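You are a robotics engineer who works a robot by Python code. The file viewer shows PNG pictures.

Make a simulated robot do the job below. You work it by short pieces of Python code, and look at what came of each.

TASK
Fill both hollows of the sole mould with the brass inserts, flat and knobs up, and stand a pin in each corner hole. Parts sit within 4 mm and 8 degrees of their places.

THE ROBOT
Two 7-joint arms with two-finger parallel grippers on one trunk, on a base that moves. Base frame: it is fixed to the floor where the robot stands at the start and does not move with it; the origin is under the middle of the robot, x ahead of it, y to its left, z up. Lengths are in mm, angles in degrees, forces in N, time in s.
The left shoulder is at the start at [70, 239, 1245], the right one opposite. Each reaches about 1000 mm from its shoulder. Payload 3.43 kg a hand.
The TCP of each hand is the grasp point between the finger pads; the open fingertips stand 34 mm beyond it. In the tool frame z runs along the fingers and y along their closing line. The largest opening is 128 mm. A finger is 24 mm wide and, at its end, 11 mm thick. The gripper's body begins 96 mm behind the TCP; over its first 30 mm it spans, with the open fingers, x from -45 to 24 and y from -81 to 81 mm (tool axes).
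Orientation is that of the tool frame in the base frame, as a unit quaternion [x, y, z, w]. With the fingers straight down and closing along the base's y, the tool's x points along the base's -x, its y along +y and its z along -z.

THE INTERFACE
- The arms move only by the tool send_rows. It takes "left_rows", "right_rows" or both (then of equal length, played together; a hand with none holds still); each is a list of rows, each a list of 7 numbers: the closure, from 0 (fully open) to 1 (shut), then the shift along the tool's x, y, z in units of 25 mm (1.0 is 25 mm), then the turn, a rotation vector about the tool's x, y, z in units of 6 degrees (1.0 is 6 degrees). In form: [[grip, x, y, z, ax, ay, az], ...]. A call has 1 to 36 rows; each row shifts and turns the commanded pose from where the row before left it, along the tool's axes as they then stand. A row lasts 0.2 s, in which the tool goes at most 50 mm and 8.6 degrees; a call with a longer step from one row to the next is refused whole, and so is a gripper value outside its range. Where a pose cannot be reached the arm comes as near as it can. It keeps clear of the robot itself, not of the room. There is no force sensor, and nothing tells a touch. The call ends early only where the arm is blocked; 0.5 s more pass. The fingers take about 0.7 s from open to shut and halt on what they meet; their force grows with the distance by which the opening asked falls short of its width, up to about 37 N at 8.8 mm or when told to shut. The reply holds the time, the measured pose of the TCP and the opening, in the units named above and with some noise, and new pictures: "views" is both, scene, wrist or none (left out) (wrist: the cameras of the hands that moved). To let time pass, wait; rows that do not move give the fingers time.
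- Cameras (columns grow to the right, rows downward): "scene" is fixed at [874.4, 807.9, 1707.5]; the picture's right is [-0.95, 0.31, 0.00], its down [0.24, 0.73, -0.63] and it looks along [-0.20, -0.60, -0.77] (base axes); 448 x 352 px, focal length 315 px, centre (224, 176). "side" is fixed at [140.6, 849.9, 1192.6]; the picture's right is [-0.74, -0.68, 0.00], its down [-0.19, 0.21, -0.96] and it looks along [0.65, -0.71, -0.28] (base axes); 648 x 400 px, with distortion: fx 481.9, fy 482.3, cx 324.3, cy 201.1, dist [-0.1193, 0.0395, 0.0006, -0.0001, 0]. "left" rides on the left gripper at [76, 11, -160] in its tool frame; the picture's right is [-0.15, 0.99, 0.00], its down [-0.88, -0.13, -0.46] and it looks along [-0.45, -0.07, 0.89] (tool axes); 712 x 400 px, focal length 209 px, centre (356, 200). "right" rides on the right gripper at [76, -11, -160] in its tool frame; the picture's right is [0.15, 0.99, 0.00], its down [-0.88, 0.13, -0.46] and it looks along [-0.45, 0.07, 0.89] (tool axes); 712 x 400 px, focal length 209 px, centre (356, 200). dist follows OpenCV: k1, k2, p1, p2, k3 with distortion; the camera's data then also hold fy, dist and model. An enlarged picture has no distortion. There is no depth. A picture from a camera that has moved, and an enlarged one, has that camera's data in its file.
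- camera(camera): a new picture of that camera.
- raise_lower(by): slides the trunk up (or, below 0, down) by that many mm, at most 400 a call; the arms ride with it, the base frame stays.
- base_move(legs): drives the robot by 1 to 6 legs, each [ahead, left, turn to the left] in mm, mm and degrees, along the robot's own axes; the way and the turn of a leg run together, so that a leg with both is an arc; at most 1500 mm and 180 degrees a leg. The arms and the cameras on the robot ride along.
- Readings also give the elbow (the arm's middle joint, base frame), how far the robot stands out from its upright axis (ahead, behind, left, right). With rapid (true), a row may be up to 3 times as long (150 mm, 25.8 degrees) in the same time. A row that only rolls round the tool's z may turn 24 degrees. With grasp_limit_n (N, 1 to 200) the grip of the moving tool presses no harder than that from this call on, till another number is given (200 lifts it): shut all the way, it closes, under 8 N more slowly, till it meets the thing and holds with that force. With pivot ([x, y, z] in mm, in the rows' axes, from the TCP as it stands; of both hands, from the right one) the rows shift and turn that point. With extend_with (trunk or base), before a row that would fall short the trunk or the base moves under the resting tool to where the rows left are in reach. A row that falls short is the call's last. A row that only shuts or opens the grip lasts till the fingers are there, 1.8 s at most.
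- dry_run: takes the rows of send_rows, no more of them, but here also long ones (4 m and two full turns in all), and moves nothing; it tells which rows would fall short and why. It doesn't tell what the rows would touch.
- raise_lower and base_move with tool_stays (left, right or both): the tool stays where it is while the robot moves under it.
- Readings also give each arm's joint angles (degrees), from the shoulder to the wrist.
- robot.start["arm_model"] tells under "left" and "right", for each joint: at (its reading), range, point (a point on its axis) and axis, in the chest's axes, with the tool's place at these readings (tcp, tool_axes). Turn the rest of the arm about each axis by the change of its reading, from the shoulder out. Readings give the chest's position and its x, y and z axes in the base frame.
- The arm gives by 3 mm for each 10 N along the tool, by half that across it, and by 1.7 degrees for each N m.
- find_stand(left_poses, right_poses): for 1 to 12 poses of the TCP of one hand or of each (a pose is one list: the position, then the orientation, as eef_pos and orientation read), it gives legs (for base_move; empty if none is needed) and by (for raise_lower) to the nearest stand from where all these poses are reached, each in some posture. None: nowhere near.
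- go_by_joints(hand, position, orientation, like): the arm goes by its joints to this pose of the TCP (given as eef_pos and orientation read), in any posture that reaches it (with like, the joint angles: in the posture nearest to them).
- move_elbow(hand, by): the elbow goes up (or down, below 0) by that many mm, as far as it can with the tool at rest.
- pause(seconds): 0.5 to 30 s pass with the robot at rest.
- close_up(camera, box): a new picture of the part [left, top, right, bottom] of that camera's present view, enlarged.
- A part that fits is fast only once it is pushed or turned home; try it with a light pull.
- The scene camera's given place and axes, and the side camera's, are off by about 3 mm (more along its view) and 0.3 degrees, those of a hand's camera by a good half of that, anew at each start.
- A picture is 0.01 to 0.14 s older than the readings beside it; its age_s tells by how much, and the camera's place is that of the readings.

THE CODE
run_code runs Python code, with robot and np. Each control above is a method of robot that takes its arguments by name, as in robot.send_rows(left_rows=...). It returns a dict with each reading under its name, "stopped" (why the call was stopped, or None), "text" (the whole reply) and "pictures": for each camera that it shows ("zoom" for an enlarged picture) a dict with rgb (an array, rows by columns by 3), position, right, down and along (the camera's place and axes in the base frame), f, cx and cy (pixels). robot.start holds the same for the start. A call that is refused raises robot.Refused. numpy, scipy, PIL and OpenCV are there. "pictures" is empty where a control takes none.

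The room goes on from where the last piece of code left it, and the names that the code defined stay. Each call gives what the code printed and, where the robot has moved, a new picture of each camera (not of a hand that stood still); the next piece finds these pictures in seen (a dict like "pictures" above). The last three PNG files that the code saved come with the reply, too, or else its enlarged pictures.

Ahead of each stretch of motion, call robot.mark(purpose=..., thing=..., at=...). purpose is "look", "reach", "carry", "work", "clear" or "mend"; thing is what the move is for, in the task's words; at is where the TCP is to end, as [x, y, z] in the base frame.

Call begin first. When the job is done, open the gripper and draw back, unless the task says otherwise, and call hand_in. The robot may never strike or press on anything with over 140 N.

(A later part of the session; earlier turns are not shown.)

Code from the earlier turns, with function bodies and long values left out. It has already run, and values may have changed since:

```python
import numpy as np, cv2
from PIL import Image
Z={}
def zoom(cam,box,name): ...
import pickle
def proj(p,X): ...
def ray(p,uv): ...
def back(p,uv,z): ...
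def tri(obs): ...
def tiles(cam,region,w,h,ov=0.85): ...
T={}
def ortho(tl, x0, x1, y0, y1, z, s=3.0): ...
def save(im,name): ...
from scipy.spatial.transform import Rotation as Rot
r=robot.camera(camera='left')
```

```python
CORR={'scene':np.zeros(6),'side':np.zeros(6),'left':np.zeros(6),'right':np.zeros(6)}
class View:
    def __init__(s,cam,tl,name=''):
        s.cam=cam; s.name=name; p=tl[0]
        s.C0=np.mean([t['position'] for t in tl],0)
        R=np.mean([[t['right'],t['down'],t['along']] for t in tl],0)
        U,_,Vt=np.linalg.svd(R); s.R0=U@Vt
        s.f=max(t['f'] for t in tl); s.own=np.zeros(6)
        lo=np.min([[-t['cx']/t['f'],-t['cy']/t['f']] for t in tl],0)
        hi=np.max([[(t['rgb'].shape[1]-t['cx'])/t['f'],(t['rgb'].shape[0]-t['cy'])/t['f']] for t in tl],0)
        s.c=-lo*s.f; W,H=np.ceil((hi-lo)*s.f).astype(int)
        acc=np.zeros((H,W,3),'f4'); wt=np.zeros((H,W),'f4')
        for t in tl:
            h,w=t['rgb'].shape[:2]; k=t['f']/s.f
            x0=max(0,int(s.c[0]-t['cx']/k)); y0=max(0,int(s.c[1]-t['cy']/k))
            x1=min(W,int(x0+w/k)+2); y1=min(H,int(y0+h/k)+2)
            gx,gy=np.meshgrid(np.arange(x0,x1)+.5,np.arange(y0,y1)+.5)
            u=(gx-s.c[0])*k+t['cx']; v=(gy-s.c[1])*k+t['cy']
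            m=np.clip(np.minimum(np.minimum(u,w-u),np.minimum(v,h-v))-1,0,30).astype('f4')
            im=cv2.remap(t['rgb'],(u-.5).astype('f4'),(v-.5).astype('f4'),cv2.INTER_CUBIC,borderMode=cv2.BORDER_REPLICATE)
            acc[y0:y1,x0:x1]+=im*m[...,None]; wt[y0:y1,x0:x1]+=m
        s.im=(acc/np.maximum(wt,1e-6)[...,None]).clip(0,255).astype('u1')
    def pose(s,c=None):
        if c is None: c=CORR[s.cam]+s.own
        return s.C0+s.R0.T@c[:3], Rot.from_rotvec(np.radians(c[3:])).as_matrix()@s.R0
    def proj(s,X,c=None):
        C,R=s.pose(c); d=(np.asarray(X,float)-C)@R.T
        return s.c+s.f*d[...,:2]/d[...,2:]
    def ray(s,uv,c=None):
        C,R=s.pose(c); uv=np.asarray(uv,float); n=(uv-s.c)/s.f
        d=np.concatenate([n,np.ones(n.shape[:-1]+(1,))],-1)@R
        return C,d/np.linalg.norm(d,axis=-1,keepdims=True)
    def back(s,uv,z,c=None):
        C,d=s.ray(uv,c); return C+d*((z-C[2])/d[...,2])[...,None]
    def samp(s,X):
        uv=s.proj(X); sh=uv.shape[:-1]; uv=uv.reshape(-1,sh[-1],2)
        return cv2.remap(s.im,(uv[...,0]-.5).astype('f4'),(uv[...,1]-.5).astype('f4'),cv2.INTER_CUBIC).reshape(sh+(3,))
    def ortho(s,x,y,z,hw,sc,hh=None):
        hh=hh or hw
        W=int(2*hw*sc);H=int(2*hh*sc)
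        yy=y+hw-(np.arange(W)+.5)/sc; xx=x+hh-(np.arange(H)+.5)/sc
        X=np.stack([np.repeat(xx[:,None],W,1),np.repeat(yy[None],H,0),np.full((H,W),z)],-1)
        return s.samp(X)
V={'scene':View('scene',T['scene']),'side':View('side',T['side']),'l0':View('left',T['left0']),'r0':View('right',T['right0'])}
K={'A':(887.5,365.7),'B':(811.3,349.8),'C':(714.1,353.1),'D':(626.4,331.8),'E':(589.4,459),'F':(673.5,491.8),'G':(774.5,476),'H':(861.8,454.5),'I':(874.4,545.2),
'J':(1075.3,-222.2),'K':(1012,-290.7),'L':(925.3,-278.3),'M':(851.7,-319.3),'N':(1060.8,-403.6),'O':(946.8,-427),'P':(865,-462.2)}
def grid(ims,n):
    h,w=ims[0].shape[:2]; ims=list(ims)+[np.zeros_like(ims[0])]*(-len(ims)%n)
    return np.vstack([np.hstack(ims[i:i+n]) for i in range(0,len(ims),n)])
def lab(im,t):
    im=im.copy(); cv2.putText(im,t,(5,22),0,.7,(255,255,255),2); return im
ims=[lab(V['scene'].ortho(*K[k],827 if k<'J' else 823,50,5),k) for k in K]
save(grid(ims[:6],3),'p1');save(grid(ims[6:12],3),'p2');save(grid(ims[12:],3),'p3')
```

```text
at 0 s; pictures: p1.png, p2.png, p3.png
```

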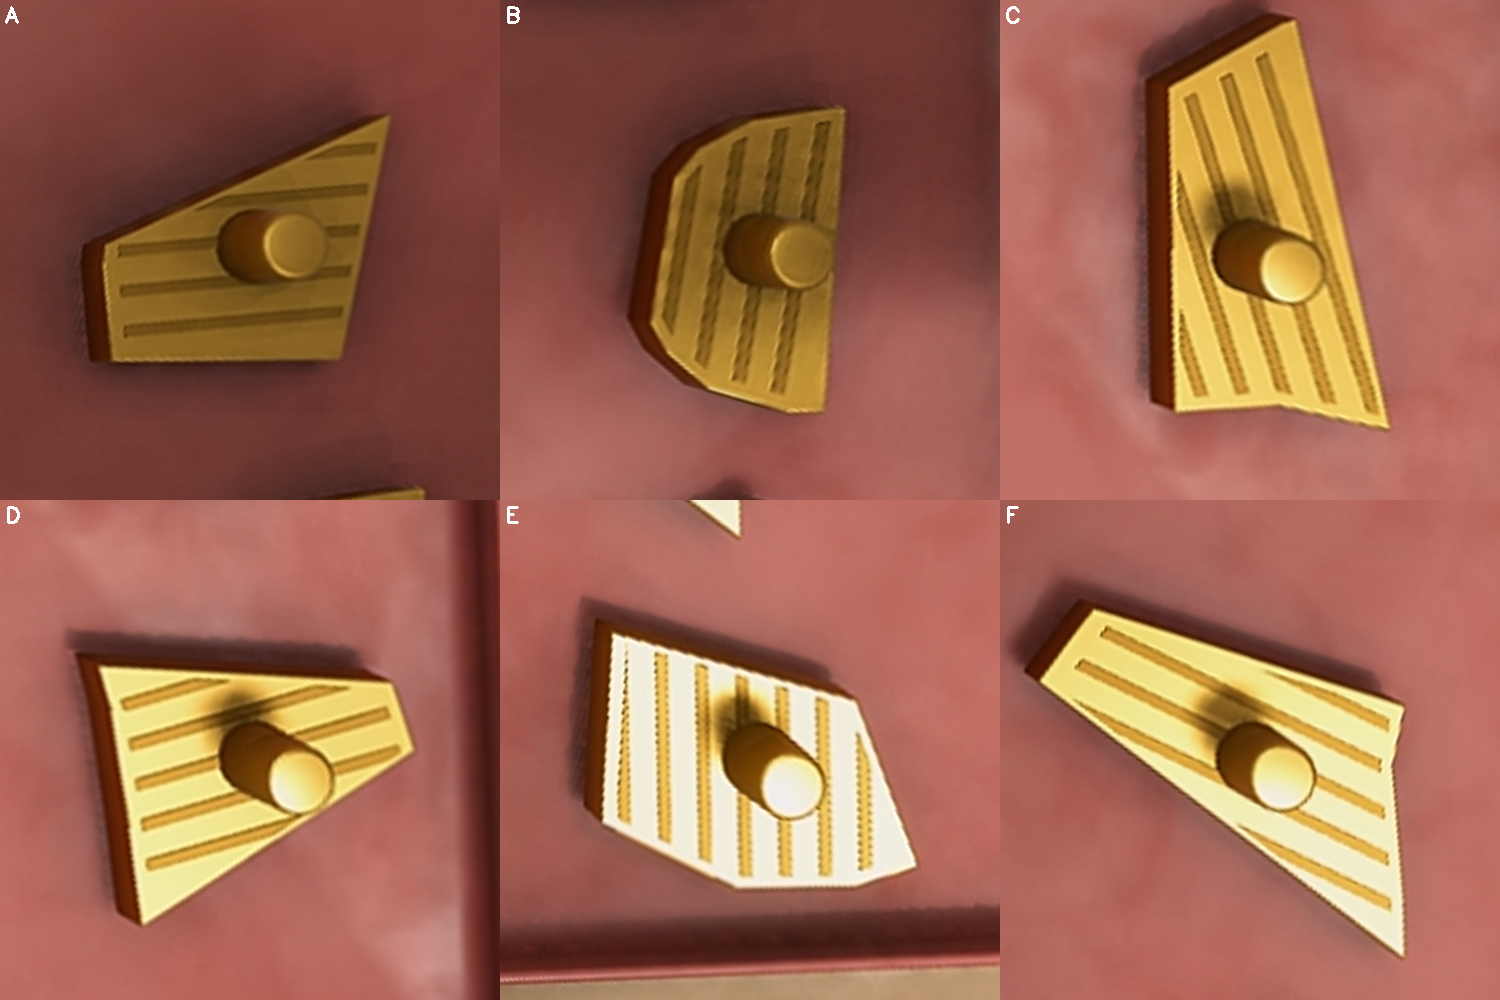

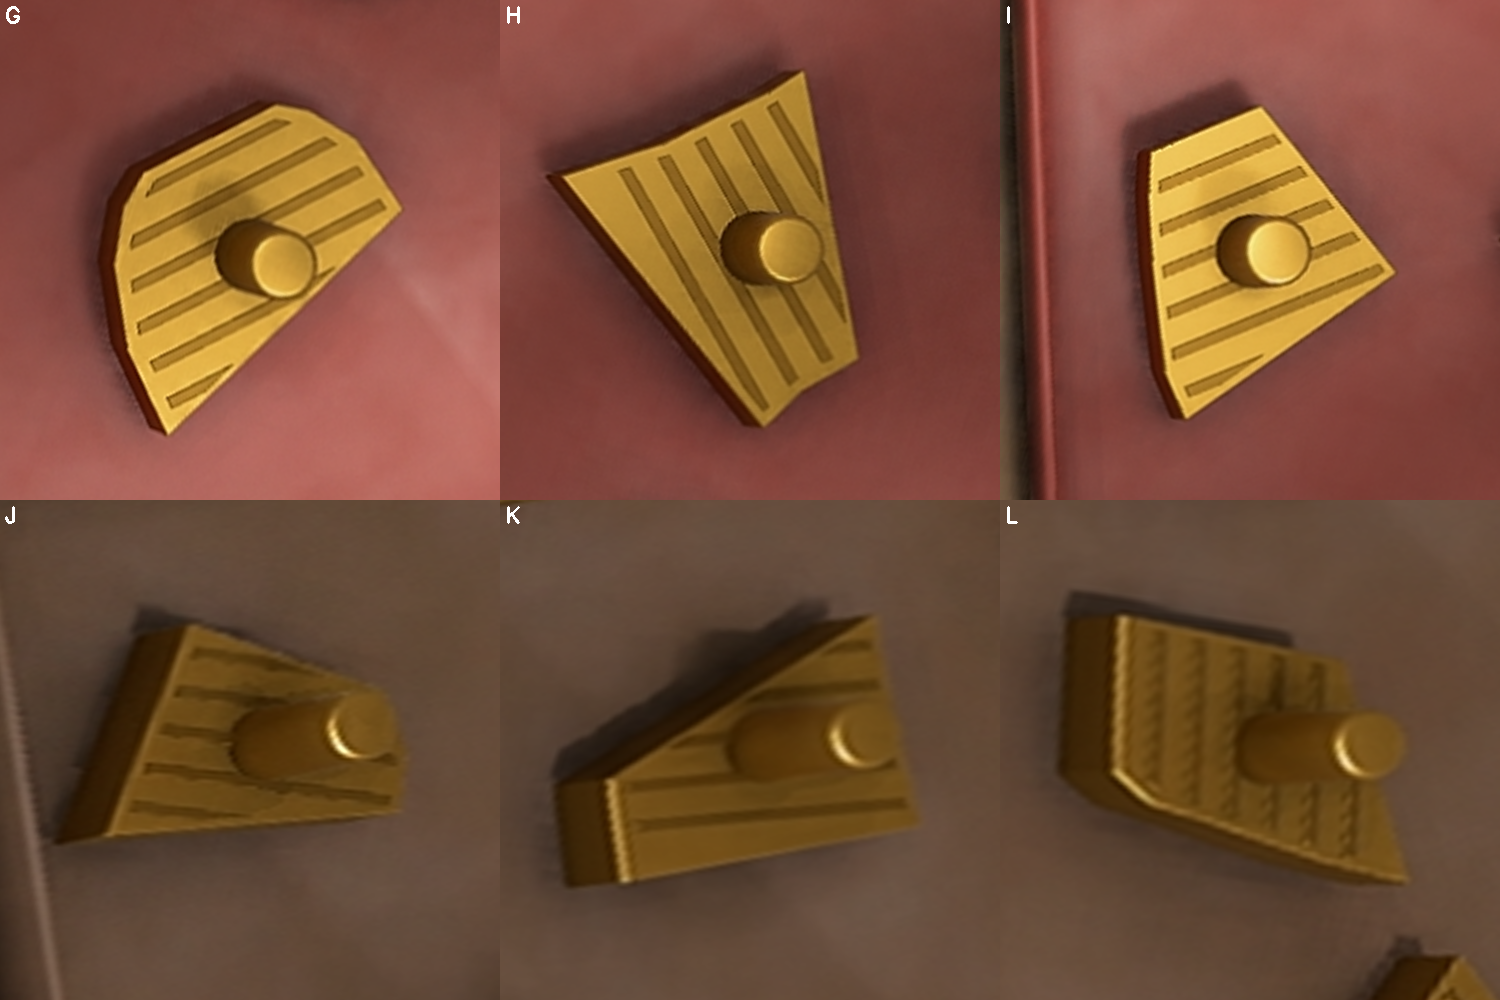

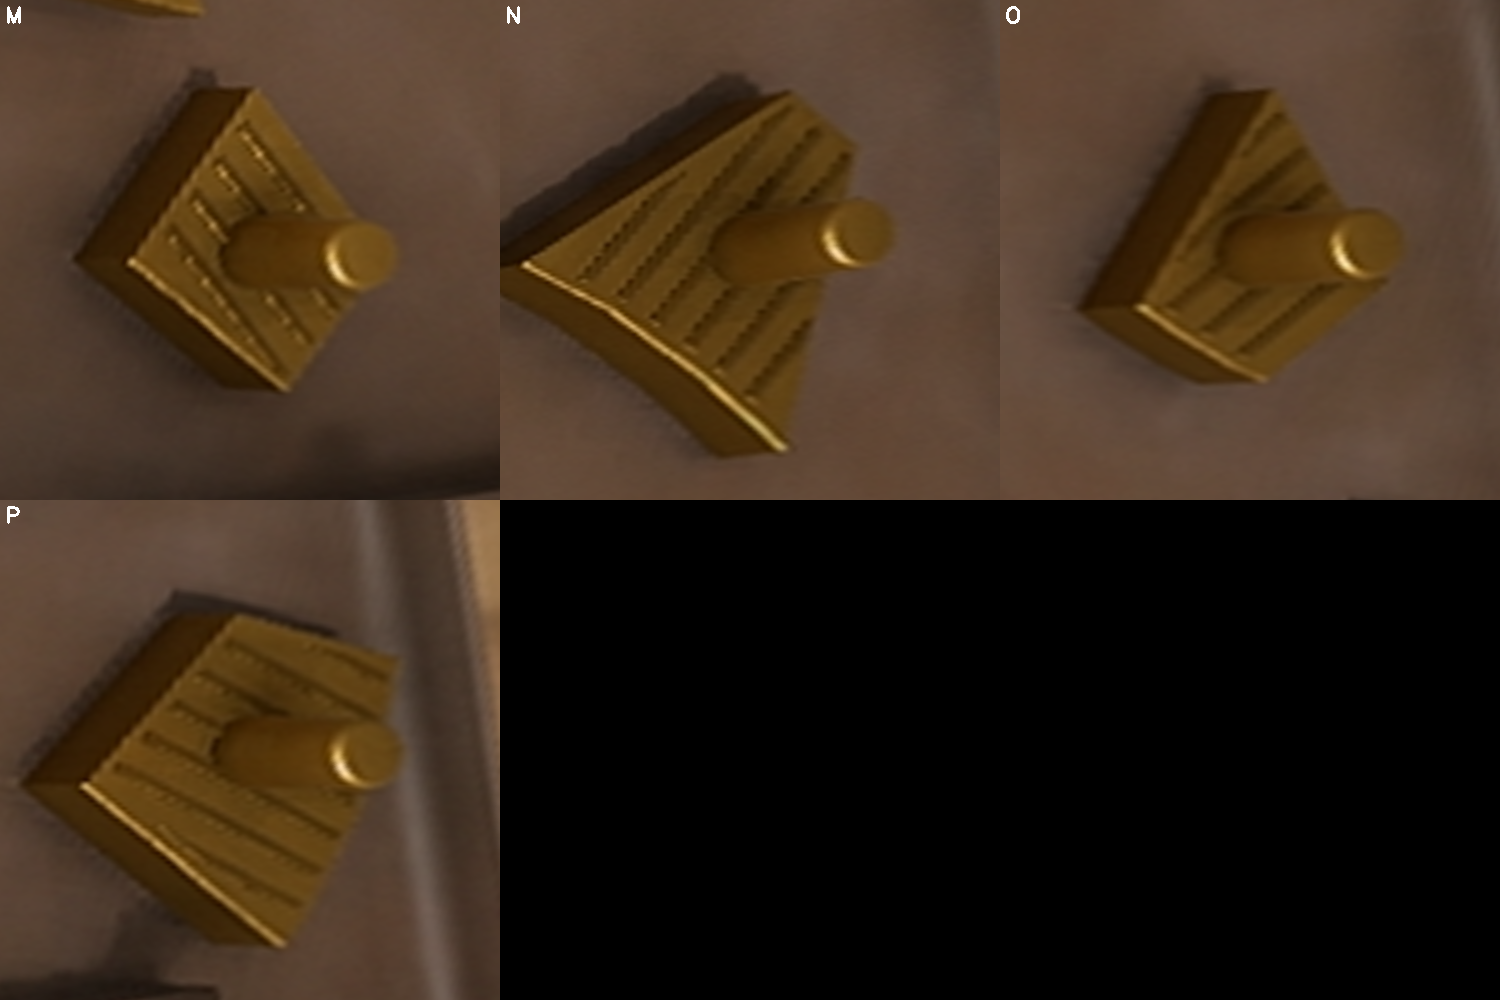

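```python
raw={'A':[(105,244),(390,114),(340,359),(112,361)],
'B':[(845,106),(824,411),(788,412),(707,389),(652,320),(673,176),(703,146),(765,116)],
'C':[(1170,85),(1296,19),(1390,430),(1280,404),(1176,411)],
'D':[(100,667),(392,684),(414,750),(143,925),(118,750)],
'E':[(612,633),(856,700),(917,866),(855,886),(737,887),(603,821)],
'F':[(1094,609),(1404,707),(1395,765),(1404,958),(1042,681)],
'G':[(145,172),(277,104),(312,110),(357,138),(403,208),(168,436),(130,345),(115,265),(124,205)],
'H':[(565,175),(665,147),(780,86),(804,70),(859,357),(800,391),(765,427)],
'I':[(1151,152),(1262,107),(1395,272),(1187,419),(1168,372),(1153,265)],
'J':[(192,625),(388,692),(408,750),(400,813),(108,834)],
'K':[(607,779),(876,614),(921,824),(622,882)],
'L':[(1118,614),(1348,660),(1410,884),(1300,858),(1152,805),(1113,770)],
'M':[(256,87),(388,258),(288,391),(128,262)],
'N':[(522,264),(792,90),(858,148),(788,451),(710,378),(608,306)],
'O':[(1275,89),(1387,287),(1267,381),(1134,307)],
'P':[(238,614),(402,660),(385,745),(285,947),(82,787)]}
def area(P): return .5*np.sum(P[:,0]*np.roll(P[:,1],-1)-P[:,1]*np.roll(P[:,0],-1))
def cen(P):
    Q=np.roll(P,-1,0); c=P[:,0]*Q[:,1]-P[:,1]*Q[:,0]; return ((P+Q)*c[:,None]).sum(0)/(3*c.sum())
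PW={};GA={}
for k,v in raw.items():
    a=np.array(v,float)%500
    P=np.stack([K[k][0]+50-a[:,1]/5,K[k][1]+50-a[:,0]/5],1)
    if area(P)<0:P=P[::-1]
    PW[k]=P
    z=827 if k<'J' else 823
    im=V['scene'].ortho(*K[k],z,50,5).astype(float).sum(2)
    m=np.zeros((500,500),'u1'); cv2.fillPoly(m,[a.astype('i4')],1); m=cv2.erode(m,np.ones((17,17)))
    q=V['scene'].back(V['scene'].proj([*K[k],z+17]),z)
    cv2.line(m,(250,250),(int(250-(q[1]-K[k][1])*5),int(250-(q[0]-K[k][0])*5)),0,95)
    im=im-cv2.GaussianBlur(im,(0,0),10)
    r_,c_=np.nonzero(m); x=-r_/5;y=-c_/5; val=im[r_,c_]-im[r_,c_].mean()
    best=max((abs(np.sum(val*np.exp(2j*np.pi*(x*np.cos(np.radians(t))+y*np.sin(np.radians(t)))/per))),t,per) for t in np.arange(0,180,.5) for per in (7.8,8,8.2))
    GA[k]=best[1]
    print(k,round(area(P)),np.round(cen(P)-K[k],1),best[1:])
om=V['scene'].ortho(795,87,841,195,4)
g=om.astype(float).mean(2)
m=(g<75).astype('u1'); m=cv2.morphologyEx(m,cv2.MORPH_CLOSE,np.ones((9,9)))
cs,_=cv2.findContours(m,cv2.RETR_EXTERNAL,cv2.CHAIN_APPROX_NONE)
HW=[]
for c in cs:
    if 200000<cv2.contourArea(c)<400000:
        a=cv2.approxPolyDP(c,2.0,True)[:,0].astype(float)+.5
        P=np.stack([795+195-a[:,1]/4,87+195-a[:,0]/4],1)
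        if area(P)<0:P=P[::-1]
        HW.append(P); print(area(P),len(P)); cv2.polylines(om,[a.astype('i4')],True,(255,0,0),1)
        for q in a: cv2.circle(om,tuple(q.astype(int)),4,(0,255,0),1)
print(sum(area(P) for P in PW.values()))
save(om,'om')
```

```text
A 1800 [-2.7 -0.2] (np.float64(5.0), 8)
B 1806 [-1.9 -1.2] (np.float64(80.5), 8)
C 2483 [ 1.1 -2.6] (np.float64(107.5), 8)
D 1905 [-2.9  2.7] (np.float64(16.0), 8)
E 2257 [-4.7  0.8] (np.float64(91.0), 8)
F 2320 [-0.8 -1.3] (np.float64(154.0), 8)
G 2140 [0.8 2.2] (np.float64(27.0), 8)
H 2139 [1.2 2. ] (np.float64(120.0), 8)
I 1800 [-0.8  0.6] (np.float64(22.5), 8)
J 1678 [ 1.1 -2.4] (np.float64(172.0), 8)
K 1912 [-3.7 -4.7] (np.float64(5.0), 8)
L 2070 [ 1.2 -0.5] (np.float64(87.5), 7.8)
M 1583 [ 0.8 -2.4] (np.float64(127.0), 7.8)
N 2282 [-1.1  4.6] (np.float64(49.5), 8)
O 1474 [-1.2 -2.9] (np.float64(38.5), 8)
P 2352 [-2.8 -1.2] (np.float64(151.5), 8)
17062.625 25
16999.53125 32
32001.96000000021
at 0 s; pictures: om.png
```

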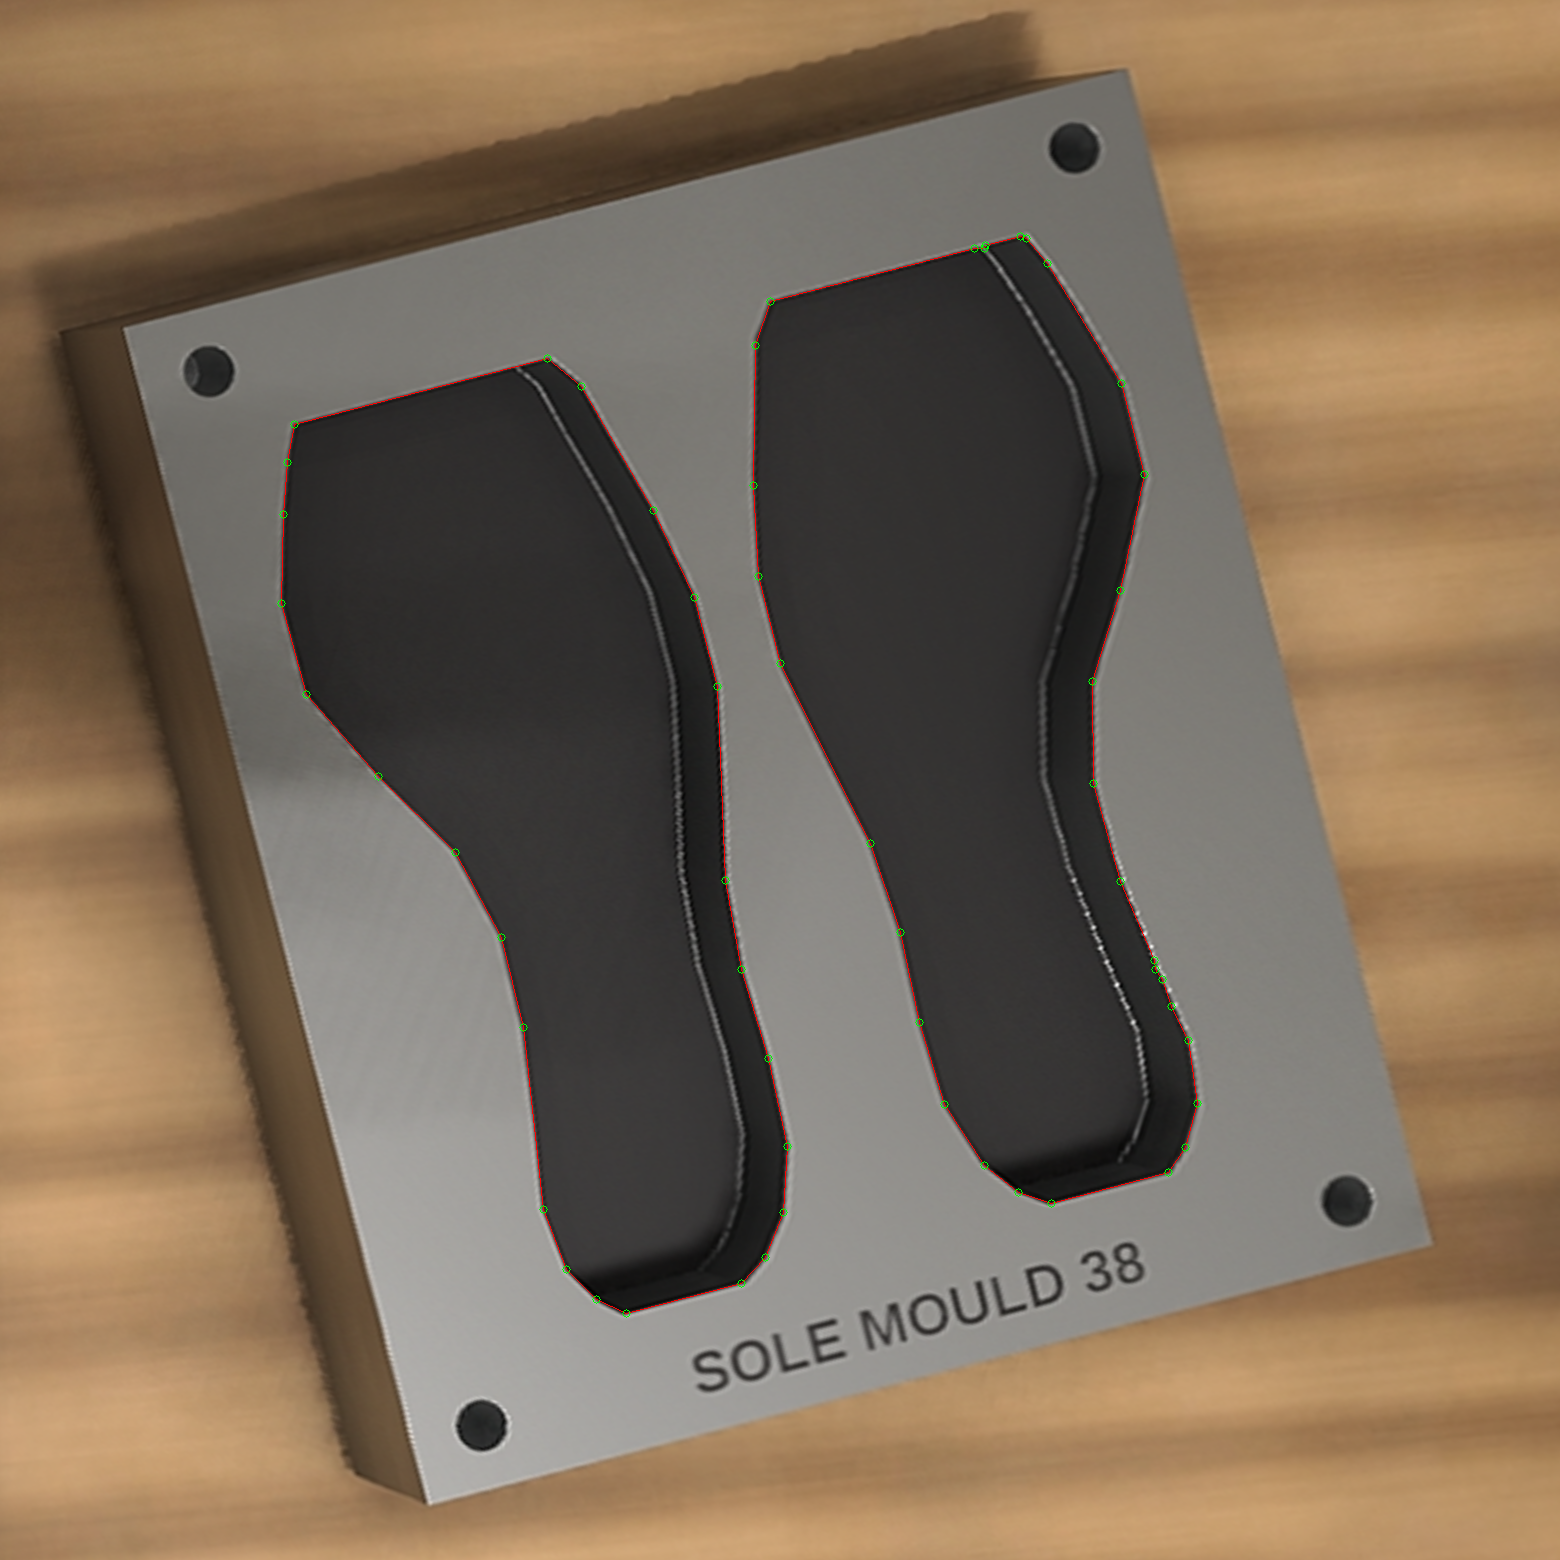

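```python
def R2(a): a=np.radians(a); return np.array([[np.cos(a),-np.sin(a)],[np.sin(a),np.cos(a)]])
MA=14.43; MC=np.array([793.57,87.8])
HM=[(P-MC)@R2(MA) for P in HW]
PL={k:(PW[k]-cen(PW[k]))@R2(GA[k]) for k in PW}   # groove normal along x
sc=3
im=np.full((1100,1700,3),255,'u1')
def topx(P,o): return np.stack([o[0]-P[:,1]*sc,o[1]-P[:,0]*sc],1).astype('i4')
for P in HM: cv2.polylines(im,[topx(P,(370,450))],True,(0,0,0),1)
for i,k in enumerate(PL):
    o=(870+(i%4)*235,130+(i//4)*260)
    cv2.polylines(im,[topx(PL[k],o)],True,(200,100,0),2); cv2.putText(im,k,o,0,.8,(0,0,0),2)
save(im,'lay')
for P in HM: print(np.round(P,1).tolist())
```

```text
[[117.7, 28.9], [117.5, 94.3], [108.7, 98.3], [96.4, 102.5], [75.0, 108.6], [51.4, 108.2], [27.0, 95.9], [3.8, 82.0], [-19.6, 76.1], [-42.8, 76.4], [-88.1, 82.9], [-104.0, 81.1], [-113.2, 75.7], [-118.4, 69.3], [-118.3, 39.6], [-113.5, 32.1], [-103.7, 25.0], [-88.0, 19.9], [-65.5, 19.0], [-42.3, 20.0], [-19.8, 18.3], [27.7, 8.2], [50.7, 8.2], [74.3, 12.7], [108.8, 22.4]]
[[117.8, -93.2], [117.8, -84.2], [117.1, -83.8], [117.8, -81.3], [117.6, -28.6], [107.9, -22.3], [74.1, -13.1], [51.8, -8.6], [29.4, -8.5], [-19.8, -19.1], [-43.2, -20.8], [-66.2, -19.8], [-87.6, -20.7], [-104.9, -26.6], [-113.5, -33.2], [-118.3, -40.5], [-118.0, -70.7], [-113.1, -76.4], [-103.1, -82.1], [-87.3, -83.8], [-78.0, -81.8], [-70.9, -81.3], [-68.1, -80.2], [-65.8, -80.6], [-44.6, -77.2], [-19.2, -76.8], [5.6, -82.9], [25.9, -95.4], [52.4, -108.4], [75.9, -108.5], [109.6, -98.1], [116.9, -94.5]]
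at 0 s; pictures: lay.png
```

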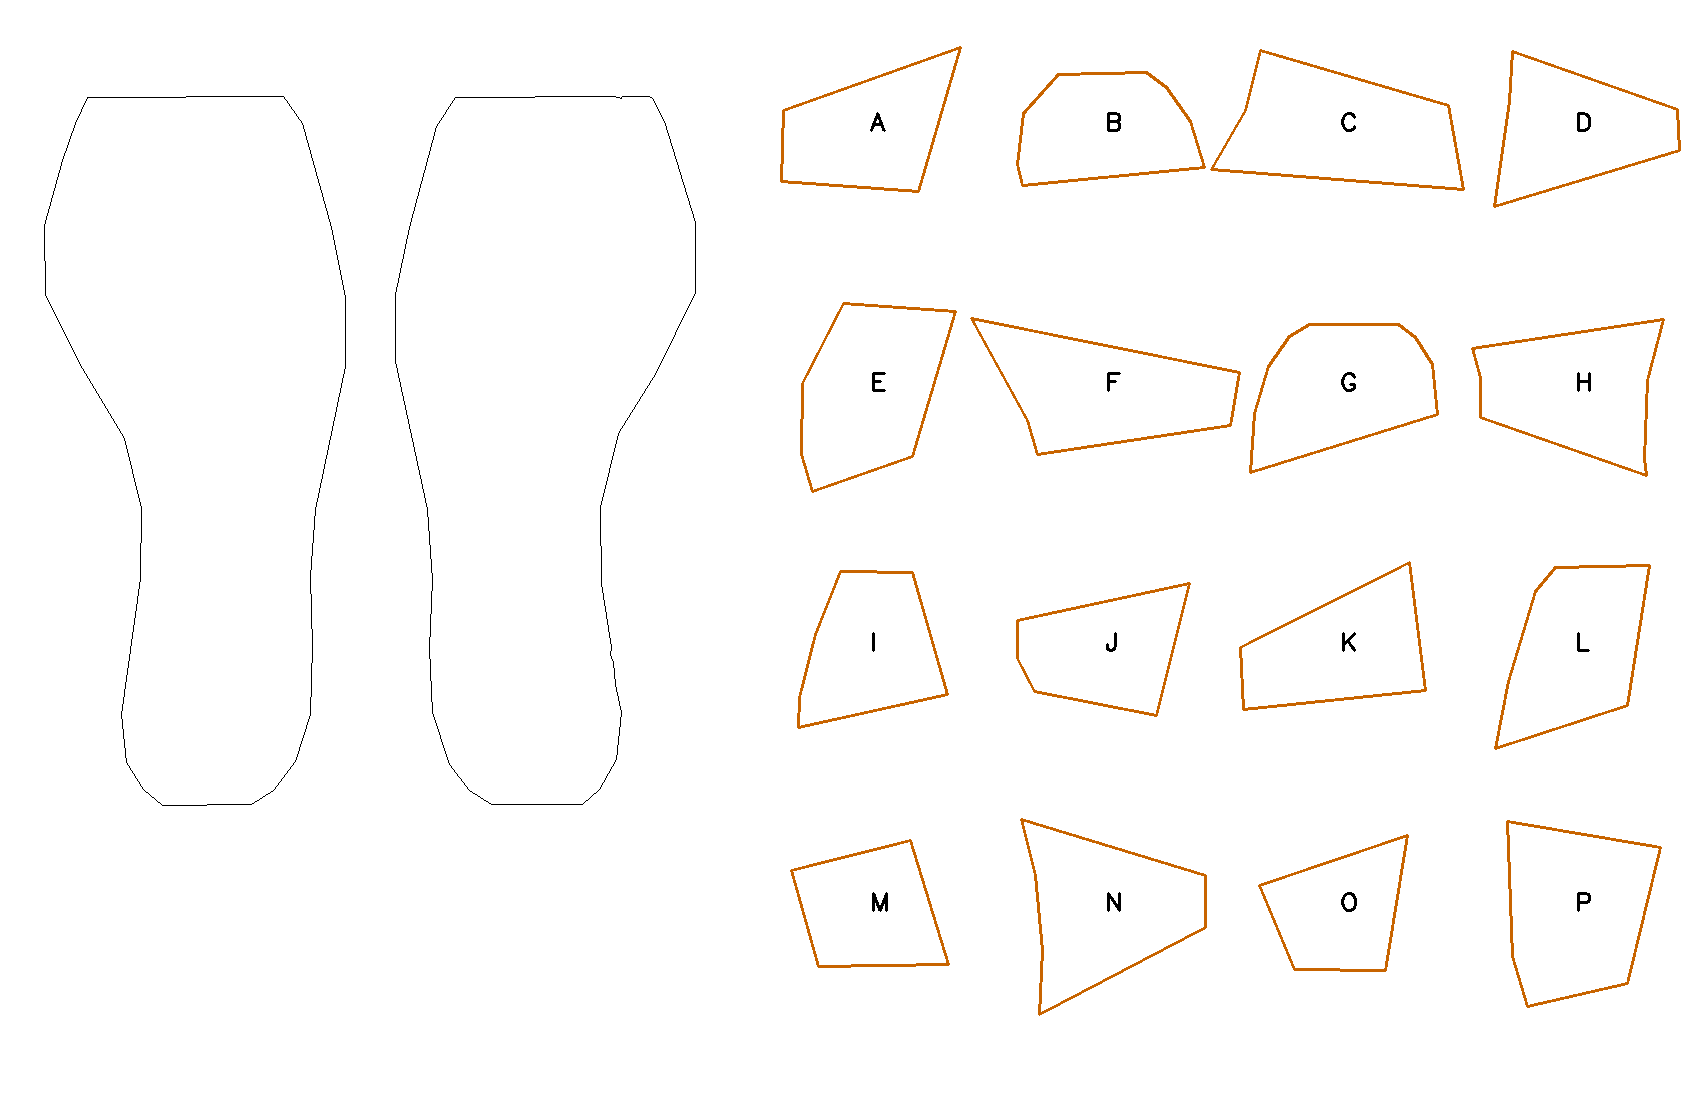

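```python
import time
s2=2.0
def rast(P,shape,o,s=s2):
    m=np.zeros(shape,'u1'); cv2.fillPoly(m,[np.round((np.stack([o[0]+P[:,1]*s,o[1]+P[:,0]*s],1))*16).astype('i4')],1,shift=4); return m
shape=(680,640);O=(320,340)
free0=rast(HM[0],shape,O)|rast(HM[1],shape,O)
ker={}
for k in PL:
    for f in (0,180):
        m=rast(PL[k]@R2(f).T,(201,201),(100,100))
        inn=cv2.erode(m,np.ones((3,3)))
        ring=cv2.dilate(m,cv2.getStructuringElement(cv2.MORPH_ELLIPSE,(11,11)))-cv2.dilate(m,cv2.getStructuringElement(cv2.MORPH_ELLIPSE,(7,7)))
        ker[k,f]=(m,(ring/ring.sum()-inn*0.02).astype('f4'))
def step(free,used):
    blk=(1-free).astype('f4'); out=[]
    for (k,f),(m,kk) in ker.items():
        if k in used: continue
        r=cv2.matchTemplate(blk,kk,cv2.TM_CCORR)
        _,v,_,loc=cv2.minMaxLoc(r); out.append((v,k,f,loc))
    return sorted(out,reverse=True)
t0=time.time()
free=free0.copy();sol={}
for it in range(16):
    o=step(free,sol); v,k,f,loc=o[0]
    print([(round(a[0],2),a[1],a[2]) for a in o[:4]])
    sol[k]=(np.array([(loc[1]+100-O[1])/s2,(loc[0]+100-O[0])/s2]),f)
    mm=np.zeros(shape,'u1'); mm[loc[1]:loc[1]+201,loc[0]:loc[0]+201]=cv2.dilate(ker[k,f][0],np.ones((2,2)))
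    free=free&(1-mm)
print(time.time()-t0)
sc=5
im=np.full((1300,1200,3),255,'u1')
for P in HM: cv2.polylines(im,[topx(P,(600,650))],True,(0,0,0),1)
for k,(t,f) in sol.items():
    cv2.polylines(im,[topx(PL[k]@R2(f).T+t,(600,650))],True,(200,100,0),1); cv2.putText(im,k+str(f),tuple(topx(t[None],(600,650))[0]),0,.8,(0,0,0),2)
save(im,'lay')
```

```text
[(0.69, 'G', 180), (0.67, 'B', 180), (0.53, 'L', 0), (0.49, 'I', 0)]
[(0.7, 'D', 0), (0.67, 'B', 180), (0.61, 'O', 180), (0.53, 'L', 0)]
[(0.69, 'H', 0), (0.67, 'B', 180), (0.53, 'L', 0), (0.49, 'I', 0)]
[(0.67, 'B', 180), (0.62, 'F', 0), (0.53, 'L', 0), (0.49, 'I', 0)]
[(0.66, 'K', 0), (0.62, 'F', 0), (0.53, 'L', 0), (0.49, 'I', 0)]
[(0.72, 'N', 0), (0.62, 'F', 0), (0.53, 'L', 0), (0.49, 'I', 0)]
[(0.63, 'C', 180), (0.62, 'F', 0), (0.53, 'L', 0), (0.49, 'I', 0)]
[(0.62, 'F', 0), (0.56, 'E', 180), (0.53, 'L', 0), (0.49, 'I', 0)]
[(0.56, 'P', 180), (0.56, 'E', 180), (0.53, 'L', 0), (0.49, 'I', 0)]
[(0.68, 'J', 0), (0.56, 'E', 180), (0.53, 'L', 0), (0.49, 'M', 180)]
[(0.6, 'I', 0), (0.56, 'E', 180), (0.53, 'M', 180), (0.53, 'L', 0)]
[(0.79, 'M', 180), (0.56, 'E', 180), (0.53, 'L', 0), (0.44, 'A', 0)]
[(0.56, 'E', 180), (0.53, 'L', 0), (0.44, 'A', 0), (0.42, 'O', 180)]
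[(0.66, 'A', 0), (0.61, 'O', 180), (0.53, 'L', 0), (0.4, 'A', 180)]
[(0.75, 'L', 0), (0.7, 'O', 180), (0.18, 'O', 0), (-4.36, 'L', 180)]
[(0.99, 'O', 180), (-12.08, 'O', 0)]
2.8560502529144287
at 0 s; pictures: lay.png
```

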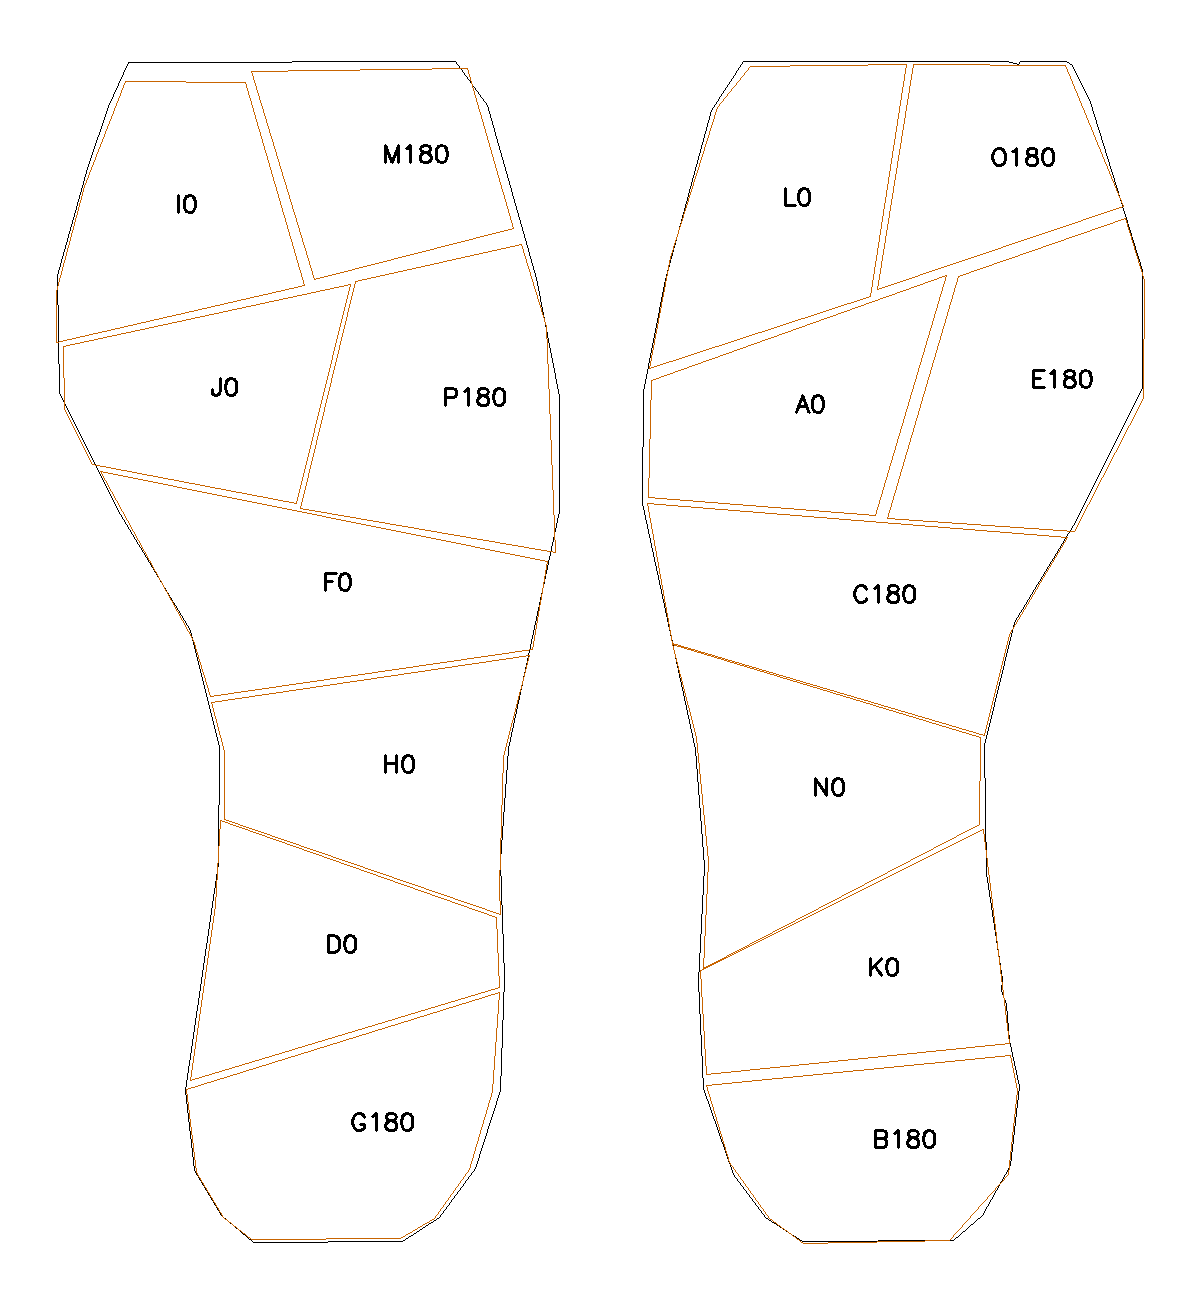

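```python
S0=robot.start['pictures']
zoom('scene',[20,0,250,180],'z1')
zoom('side',[330,0,648,330],'z2')
zoom('scene',[200,60,448,352],'z3')
print('front edge (right cam)',back(S0['right'],np.array([[703,185],[167,156],[400,168]]),815))
print('front edge (left cam)',back(S0['left'],np.array([[554,62],[72,190],[300,125]]),815))
print('scene',back(S0['scene'],np.array([[334,298],[187,76],[62,108]]),815))
print('base',back(S0['right'],np.array([[382,64],[428,69],[487,18],[345,10]]),150),back(S0['right'],np.array([[382,64],[428,69],[487,18],[345,10]]),250))
```

```text
z1 {'position': array([ 874.4,  807.9, 1707.5]), 'right': array([-0.9494,  0.3141,  0.    ]), 'down': array([ 0.2428,  0.7341, -0.6342]), 'along': array([-0.1992, -0.6021, -0.7732]), 'f': 612.9, 'cx': 397.4, 'cy': 342.8, 'age_s': 0.023, 'rgb': (352, 448, 3)}
z2 {'position': array([ 140.6,  849.9, 1192.6]), 'right': array([-0.7358, -0.6772,  0.    ]), 'down': array([-0.1902,  0.2066, -0.9598]), 'along': array([ 0.65  , -0.7062, -0.2808]), 'f': 545.2, 'cx': 250.3, 'cy': 243.5, 'age_s': 0.044, 'rgb': (398, 648, 3)}
z3 {'position': array([ 874.4,  807.9, 1707.5]), 'right': array([-0.9494,  0.3141,  0.    ]), 'down': array([ 0.2428,  0.7341, -0.6342]), 'along': array([-0.1992, -0.6021, -0.7732]), 'f': 379.3, 'cx': 178.0, 'cy': 139.8, 'age_s': 0.023, 'rgb': (352, 448, 3)}
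front edge (right cam) [[ 485.35694     626.26352858  815.        ]
 [ 595.22192938 -562.61832257  815.        ]
 [ 547.91489284  -65.6268907   815.        ]]
front edge (left cam) [[ 493.34305908  632.29432774  815.        ]
 [ 609.72824562 -563.26828905  815.        ]
 [ 537.47443503   82.77023685  815.        ]]
scene [[ 491.70049911  626.10070665  815.        ]
 [ 617.21185953 -554.22242016  815.        ]
 [1207.20508219 -486.42629548  815.        ]]
base [[ 287.25971657  -84.67227492  150.        ]
 [ 275.2877378   123.45667647  150.        ]
 [  67.57195111  308.95575107  150.        ]
 [ 128.72800293 -270.31979204  150.        ]] [[ 299.05363882  -93.54013013  250.        ]
 [ 288.16578382   95.74168268  250.        ]
 [  99.25972155  264.44286951  250.        ]
 [ 154.8777808  -262.37631726  250.        ]]
at 0 s; pictures: z1.png, z2.png, z3.png
```

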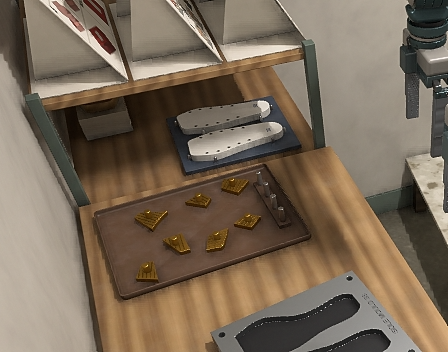

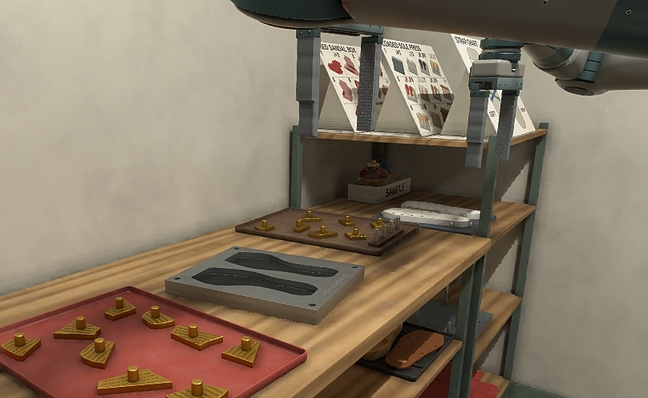

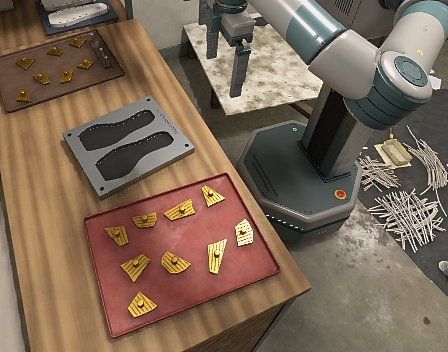

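```python
print(tri([(Z['z1'],(32,96)),(Z['z2'],(295,126))]))
print(tri([(Z['z1'],(329,149)),(Z['z2'],(491,238))]))
print(tri([(Z['z1'],(79,208)),(Z['z2'],(290,208))]))
zoom('scene',[20,0,200,70],'z1')
zoom('side',[350,0,600,130],'z2')
zoom('right',[0,130,260,400],'z3')
```

```text
(array([1205.92365887, -517.23647077, 1070.71243053]), [array([-0.6,  2.3]), array([ 1. , -1.1])])
(array([ 603.46382037, -565.44626741,  807.56001556]), [array([ 0.7, -1.8]), array([-1.5,  1.3])])
(array([1216.36367404, -508.97563047,  806.89973751]), [array([-0.,  0.]), array([ 0., -0.])])
z1 {'position': array([ 874.4,  807.9, 1707.5]), 'right': array([-0.9494,  0.3141,  0.    ]), 'down': array([ 0.2428,  0.7341, -0.6342]), 'along': array([-0.1992, -0.6021, -0.7732]), 'f': 783.1, 'cx': 507.7, 'cy': 438.0, 'age_s': 0.023, 'rgb': (352, 448, 3)}
z2 {'position': array([ 140.6,  849.9, 1192.6]), 'right': array([-0.7358, -0.6772,  0.    ]), 'down': array([-0.1902,  0.2066, -0.9598]), 'along': array([ 0.65  , -0.7062, -0.2808]), 'f': 1173.5, 'cx': -62.8, 'cy': 525.3, 'age_s': 0.044, 'rgb': (398, 648, 3)}
z3 {'position': array([ 417.5, -182.6, 1254.3]), 'right': array([-1.478e-01,  9.891e-01,  3.000e-04]), 'down': array([0.8805, 0.1314, 0.4557]), 'along': array([ 0.4506,  0.0677, -0.8901]), 'f': 310.1, 'cx': 527.4, 'cy': 103.7, 'age_s': 0.036, 'rgb': (400, 712, 3)}
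at 0 s; pictures: z1.png, z2.png, z3.png
```

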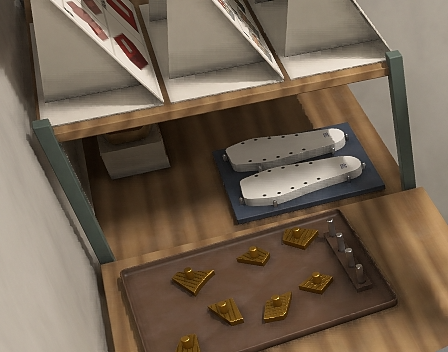

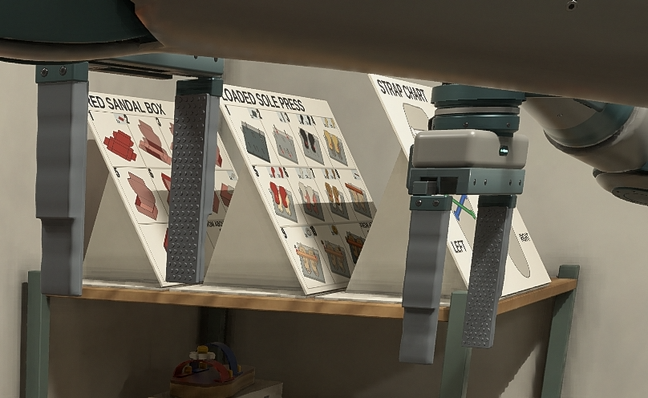

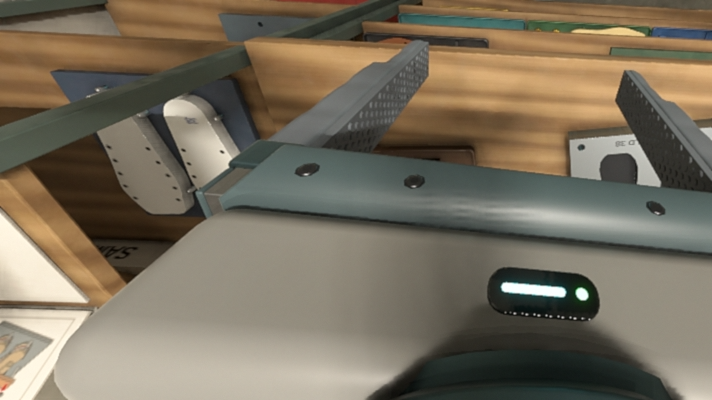

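```python
zoom('side',[420,25,520,105],'z1')
zoom('side',[400,165,480,215],'z2')
zoom('side',[185,295,305,360],'z3')
```

```text
z1 {'position': array([ 140.6,  849.9, 1192.6]), 'right': array([-0.7358, -0.6772,  0.    ]), 'down': array([-0.1902,  0.2066, -0.9598]), 'along': array([ 0.65  , -0.7062, -0.2808]), 'f': 2243.9, 'cx': -373.3, 'cy': 849.4, 'age_s': 0.044, 'rgb': (398, 648, 3)}
z2 {'position': array([ 140.6,  849.9, 1192.6]), 'right': array([-0.7358, -0.6772,  0.    ]), 'down': array([-0.1902,  0.2066, -0.9598]), 'along': array([ 0.65  , -0.7062, -0.2808]), 'f': 3786.2, 'cx': -594.4, 'cy': 287.7, 'age_s': 0.044, 'rgb': (398, 648, 3)}
z3 {'position': array([ 140.6,  849.9, 1192.6]), 'right': array([-0.7358, -0.6772,  0.    ]), 'down': array([-0.1902,  0.2066, -0.9598]), 'along': array([ 0.65  , -0.7062, -0.2808]), 'f': 2538.7, 'cx': 750.1, 'cy': -476.7, 'age_s': 0.044, 'rgb': (398, 648, 3)}
at 0 s; pictures: z1.png, z2.png, z3.png
```

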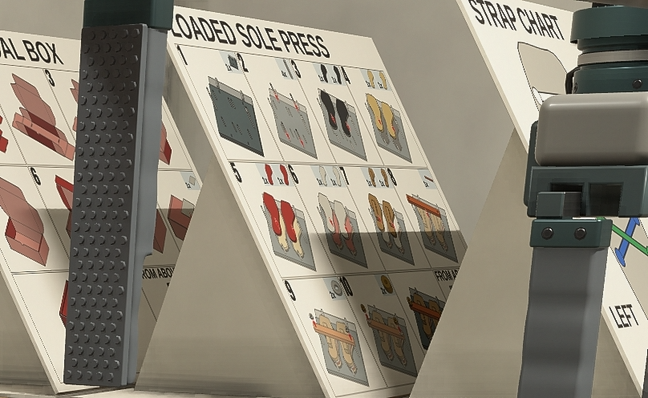

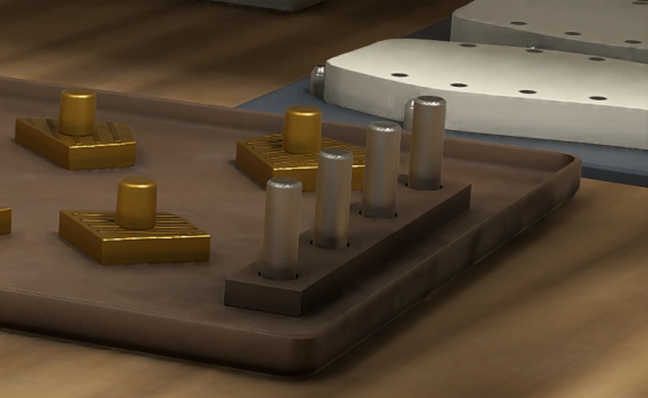

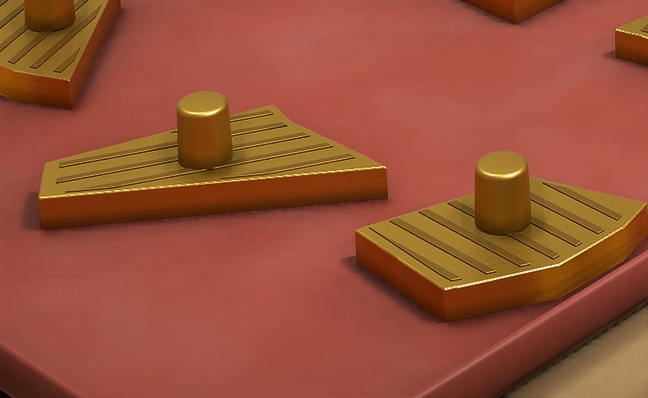

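```python
AM=robot.start['arm_model']
def fk(hand,q,allp=False):
    m=AM[hand]; R=np.eye(3); t=np.zeros(3); pts=[];axs=[]
    for i in range(7):
        a=np.array(m['axis'][i]); a=a/np.linalg.norm(a); p=np.array(m['point'][i])
        pts.append(R@p+t); axs.append(R@a)
        Ri=Rot.from_rotvec(a*np.radians(q[i]-m['at'][i])).as_matrix()
        t=R@(p-Ri@p)+t; R=R@Ri
    P=R@np.array(m['tcp'])+t; Rt=R@np.array(m['tool_axes']).T
    return (P,Rt,np.array(pts),np.array(axs)) if allp else (P,Rt)
for q4 in (2,10,20,30,45,90,144):
    q=list(AM['left']['at']);q[3]=q4
    P,Rt,pts,_=fk('left',q,True); print(q4,np.linalg.norm(pts[5]-pts[1]),np.linalg.norm(P-pts[5]))
def Rdown(psi):
    # psi=0: tool x along -x (camera toward the robot), y along +y
    c,s=np.cos(np.radians(psi)),np.sin(np.radians(psi))
    return np.array([[-c,-s,0],[-s,c,0],[0,0,-1.]])
def quat(psi): return Rot.from_matrix(Rdown(psi)).as_quat().tolist()
ROT={k:((MA-GA[k]+sol[k][1]+180)%360-180) for k in sol}
TW={k:MC+R2(MA)@sol[k][0] for k in sol}
for k in sorted(sol): print(k,K[k],np.round(TW[k]),round(ROT[k],1))
lp=[[*K[k],866]+quat(0) for k in 'ADEI']+[[*TW[k],880]+quat(0) for k in 'EBI']
rp=[[*K[k],866]+quat(0) for k in 'JNP']+[[*TW[k],880]+quat(0) for k in 'JK']+[[897,230,890]+quat(30),[634,162,890]+quat(30)]
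print(robot.find_stand(left_poses=lp,right_poses=rp)['text'])
print(robot.find_stand(right_poses=rp[:3])['text'])
print(robot.find_stand(left_poses=lp)['text'])
```

```text
2 766.0740236297775 236.00686430695183
10 767.8655063153974 236.00686430695185
20 764.9196821705671 236.00686430695185
30 756.2365143136652 236.00686430695197
45 732.617666716965 236.00686430695188
90 590.6735921142288 236.00686430695188
144 310.968406059156 236.0068643069519
A (887.5, 365.7) [849.  62.] 9.4
B (811.3, 349.8) [711.  10.] 113.9
C (714.1, 353.1) [815.  41.] 86.9
D (626.4, 331.8) [721. 126.] -1.6
E (589.4, 459) [866.  18.] 103.4
F (673.5, 491.8) [791. 145.] -139.6
G (774.5, 476) [688. 112.] 167.4
H (861.8, 454.5) [759. 124.] -105.6
I (874.4, 545.2) [857. 192.] -8.1
J (1075.3, -222.2) [824. 176.] -157.6
K (1012, -290.7) [744.  20.] 9.4
L (925.3, -278.3) [889.  75.] -73.1
M (851.7, -319.3) [877. 154.] 67.4
N (1060.8, -403.6) [776.  39.] -35.1
O (946.8, -427) [907.  36.] 155.9
P (865, -462.2) [833. 131.] 42.9
legs: None
by: None
legs: [[225.0, -75.0, 0.0], [0.0, 0.0, 60.0]]
by: -100.0
legs: [[225.0, 75.0, 0.0], [0.0, 0.0, -15.0]]
by: 0.0
at 0 s; pictures: scene, side
```

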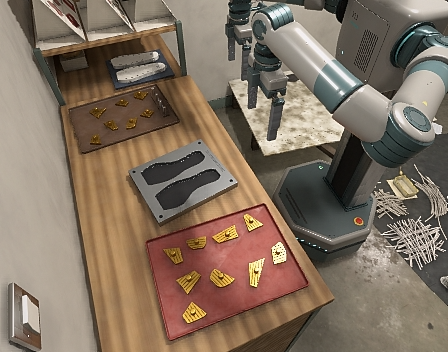

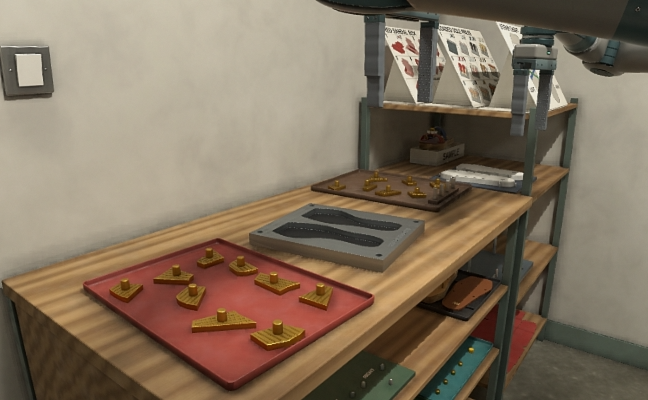

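```python
T['base_r']=tiles('right',[300,0,540,190],237,133,0.8)
T['base_l']=tiles('left',[190,0,420,133],237,133,0.8)
T['base_s']=tiles('scene',[260,140,390,270],112,88,0.8)
vb=[View('right',T['base_r']),View('left',T['base_l']),View('scene',T['base_s'])]
save(grid([v.ortho(150,0,150,450,.6) for v in vb],3),'z1')
zoom('side',[330,200,648,400],'z2')
```

```text
z2 {'position': array([ 140.6,  849.9, 1192.6]), 'right': array([-0.7358, -0.6772,  0.    ]), 'down': array([-0.1902,  0.2066, -0.9598]), 'along': array([ 0.65  , -0.7062, -0.2808]), 'f': 898.0, 'cx': -3.9, 'cy': 2.3, 'age_s': 0.044, 'rgb': (398, 648, 3)}
at 0 s; pictures: z1.png, z2.png
```

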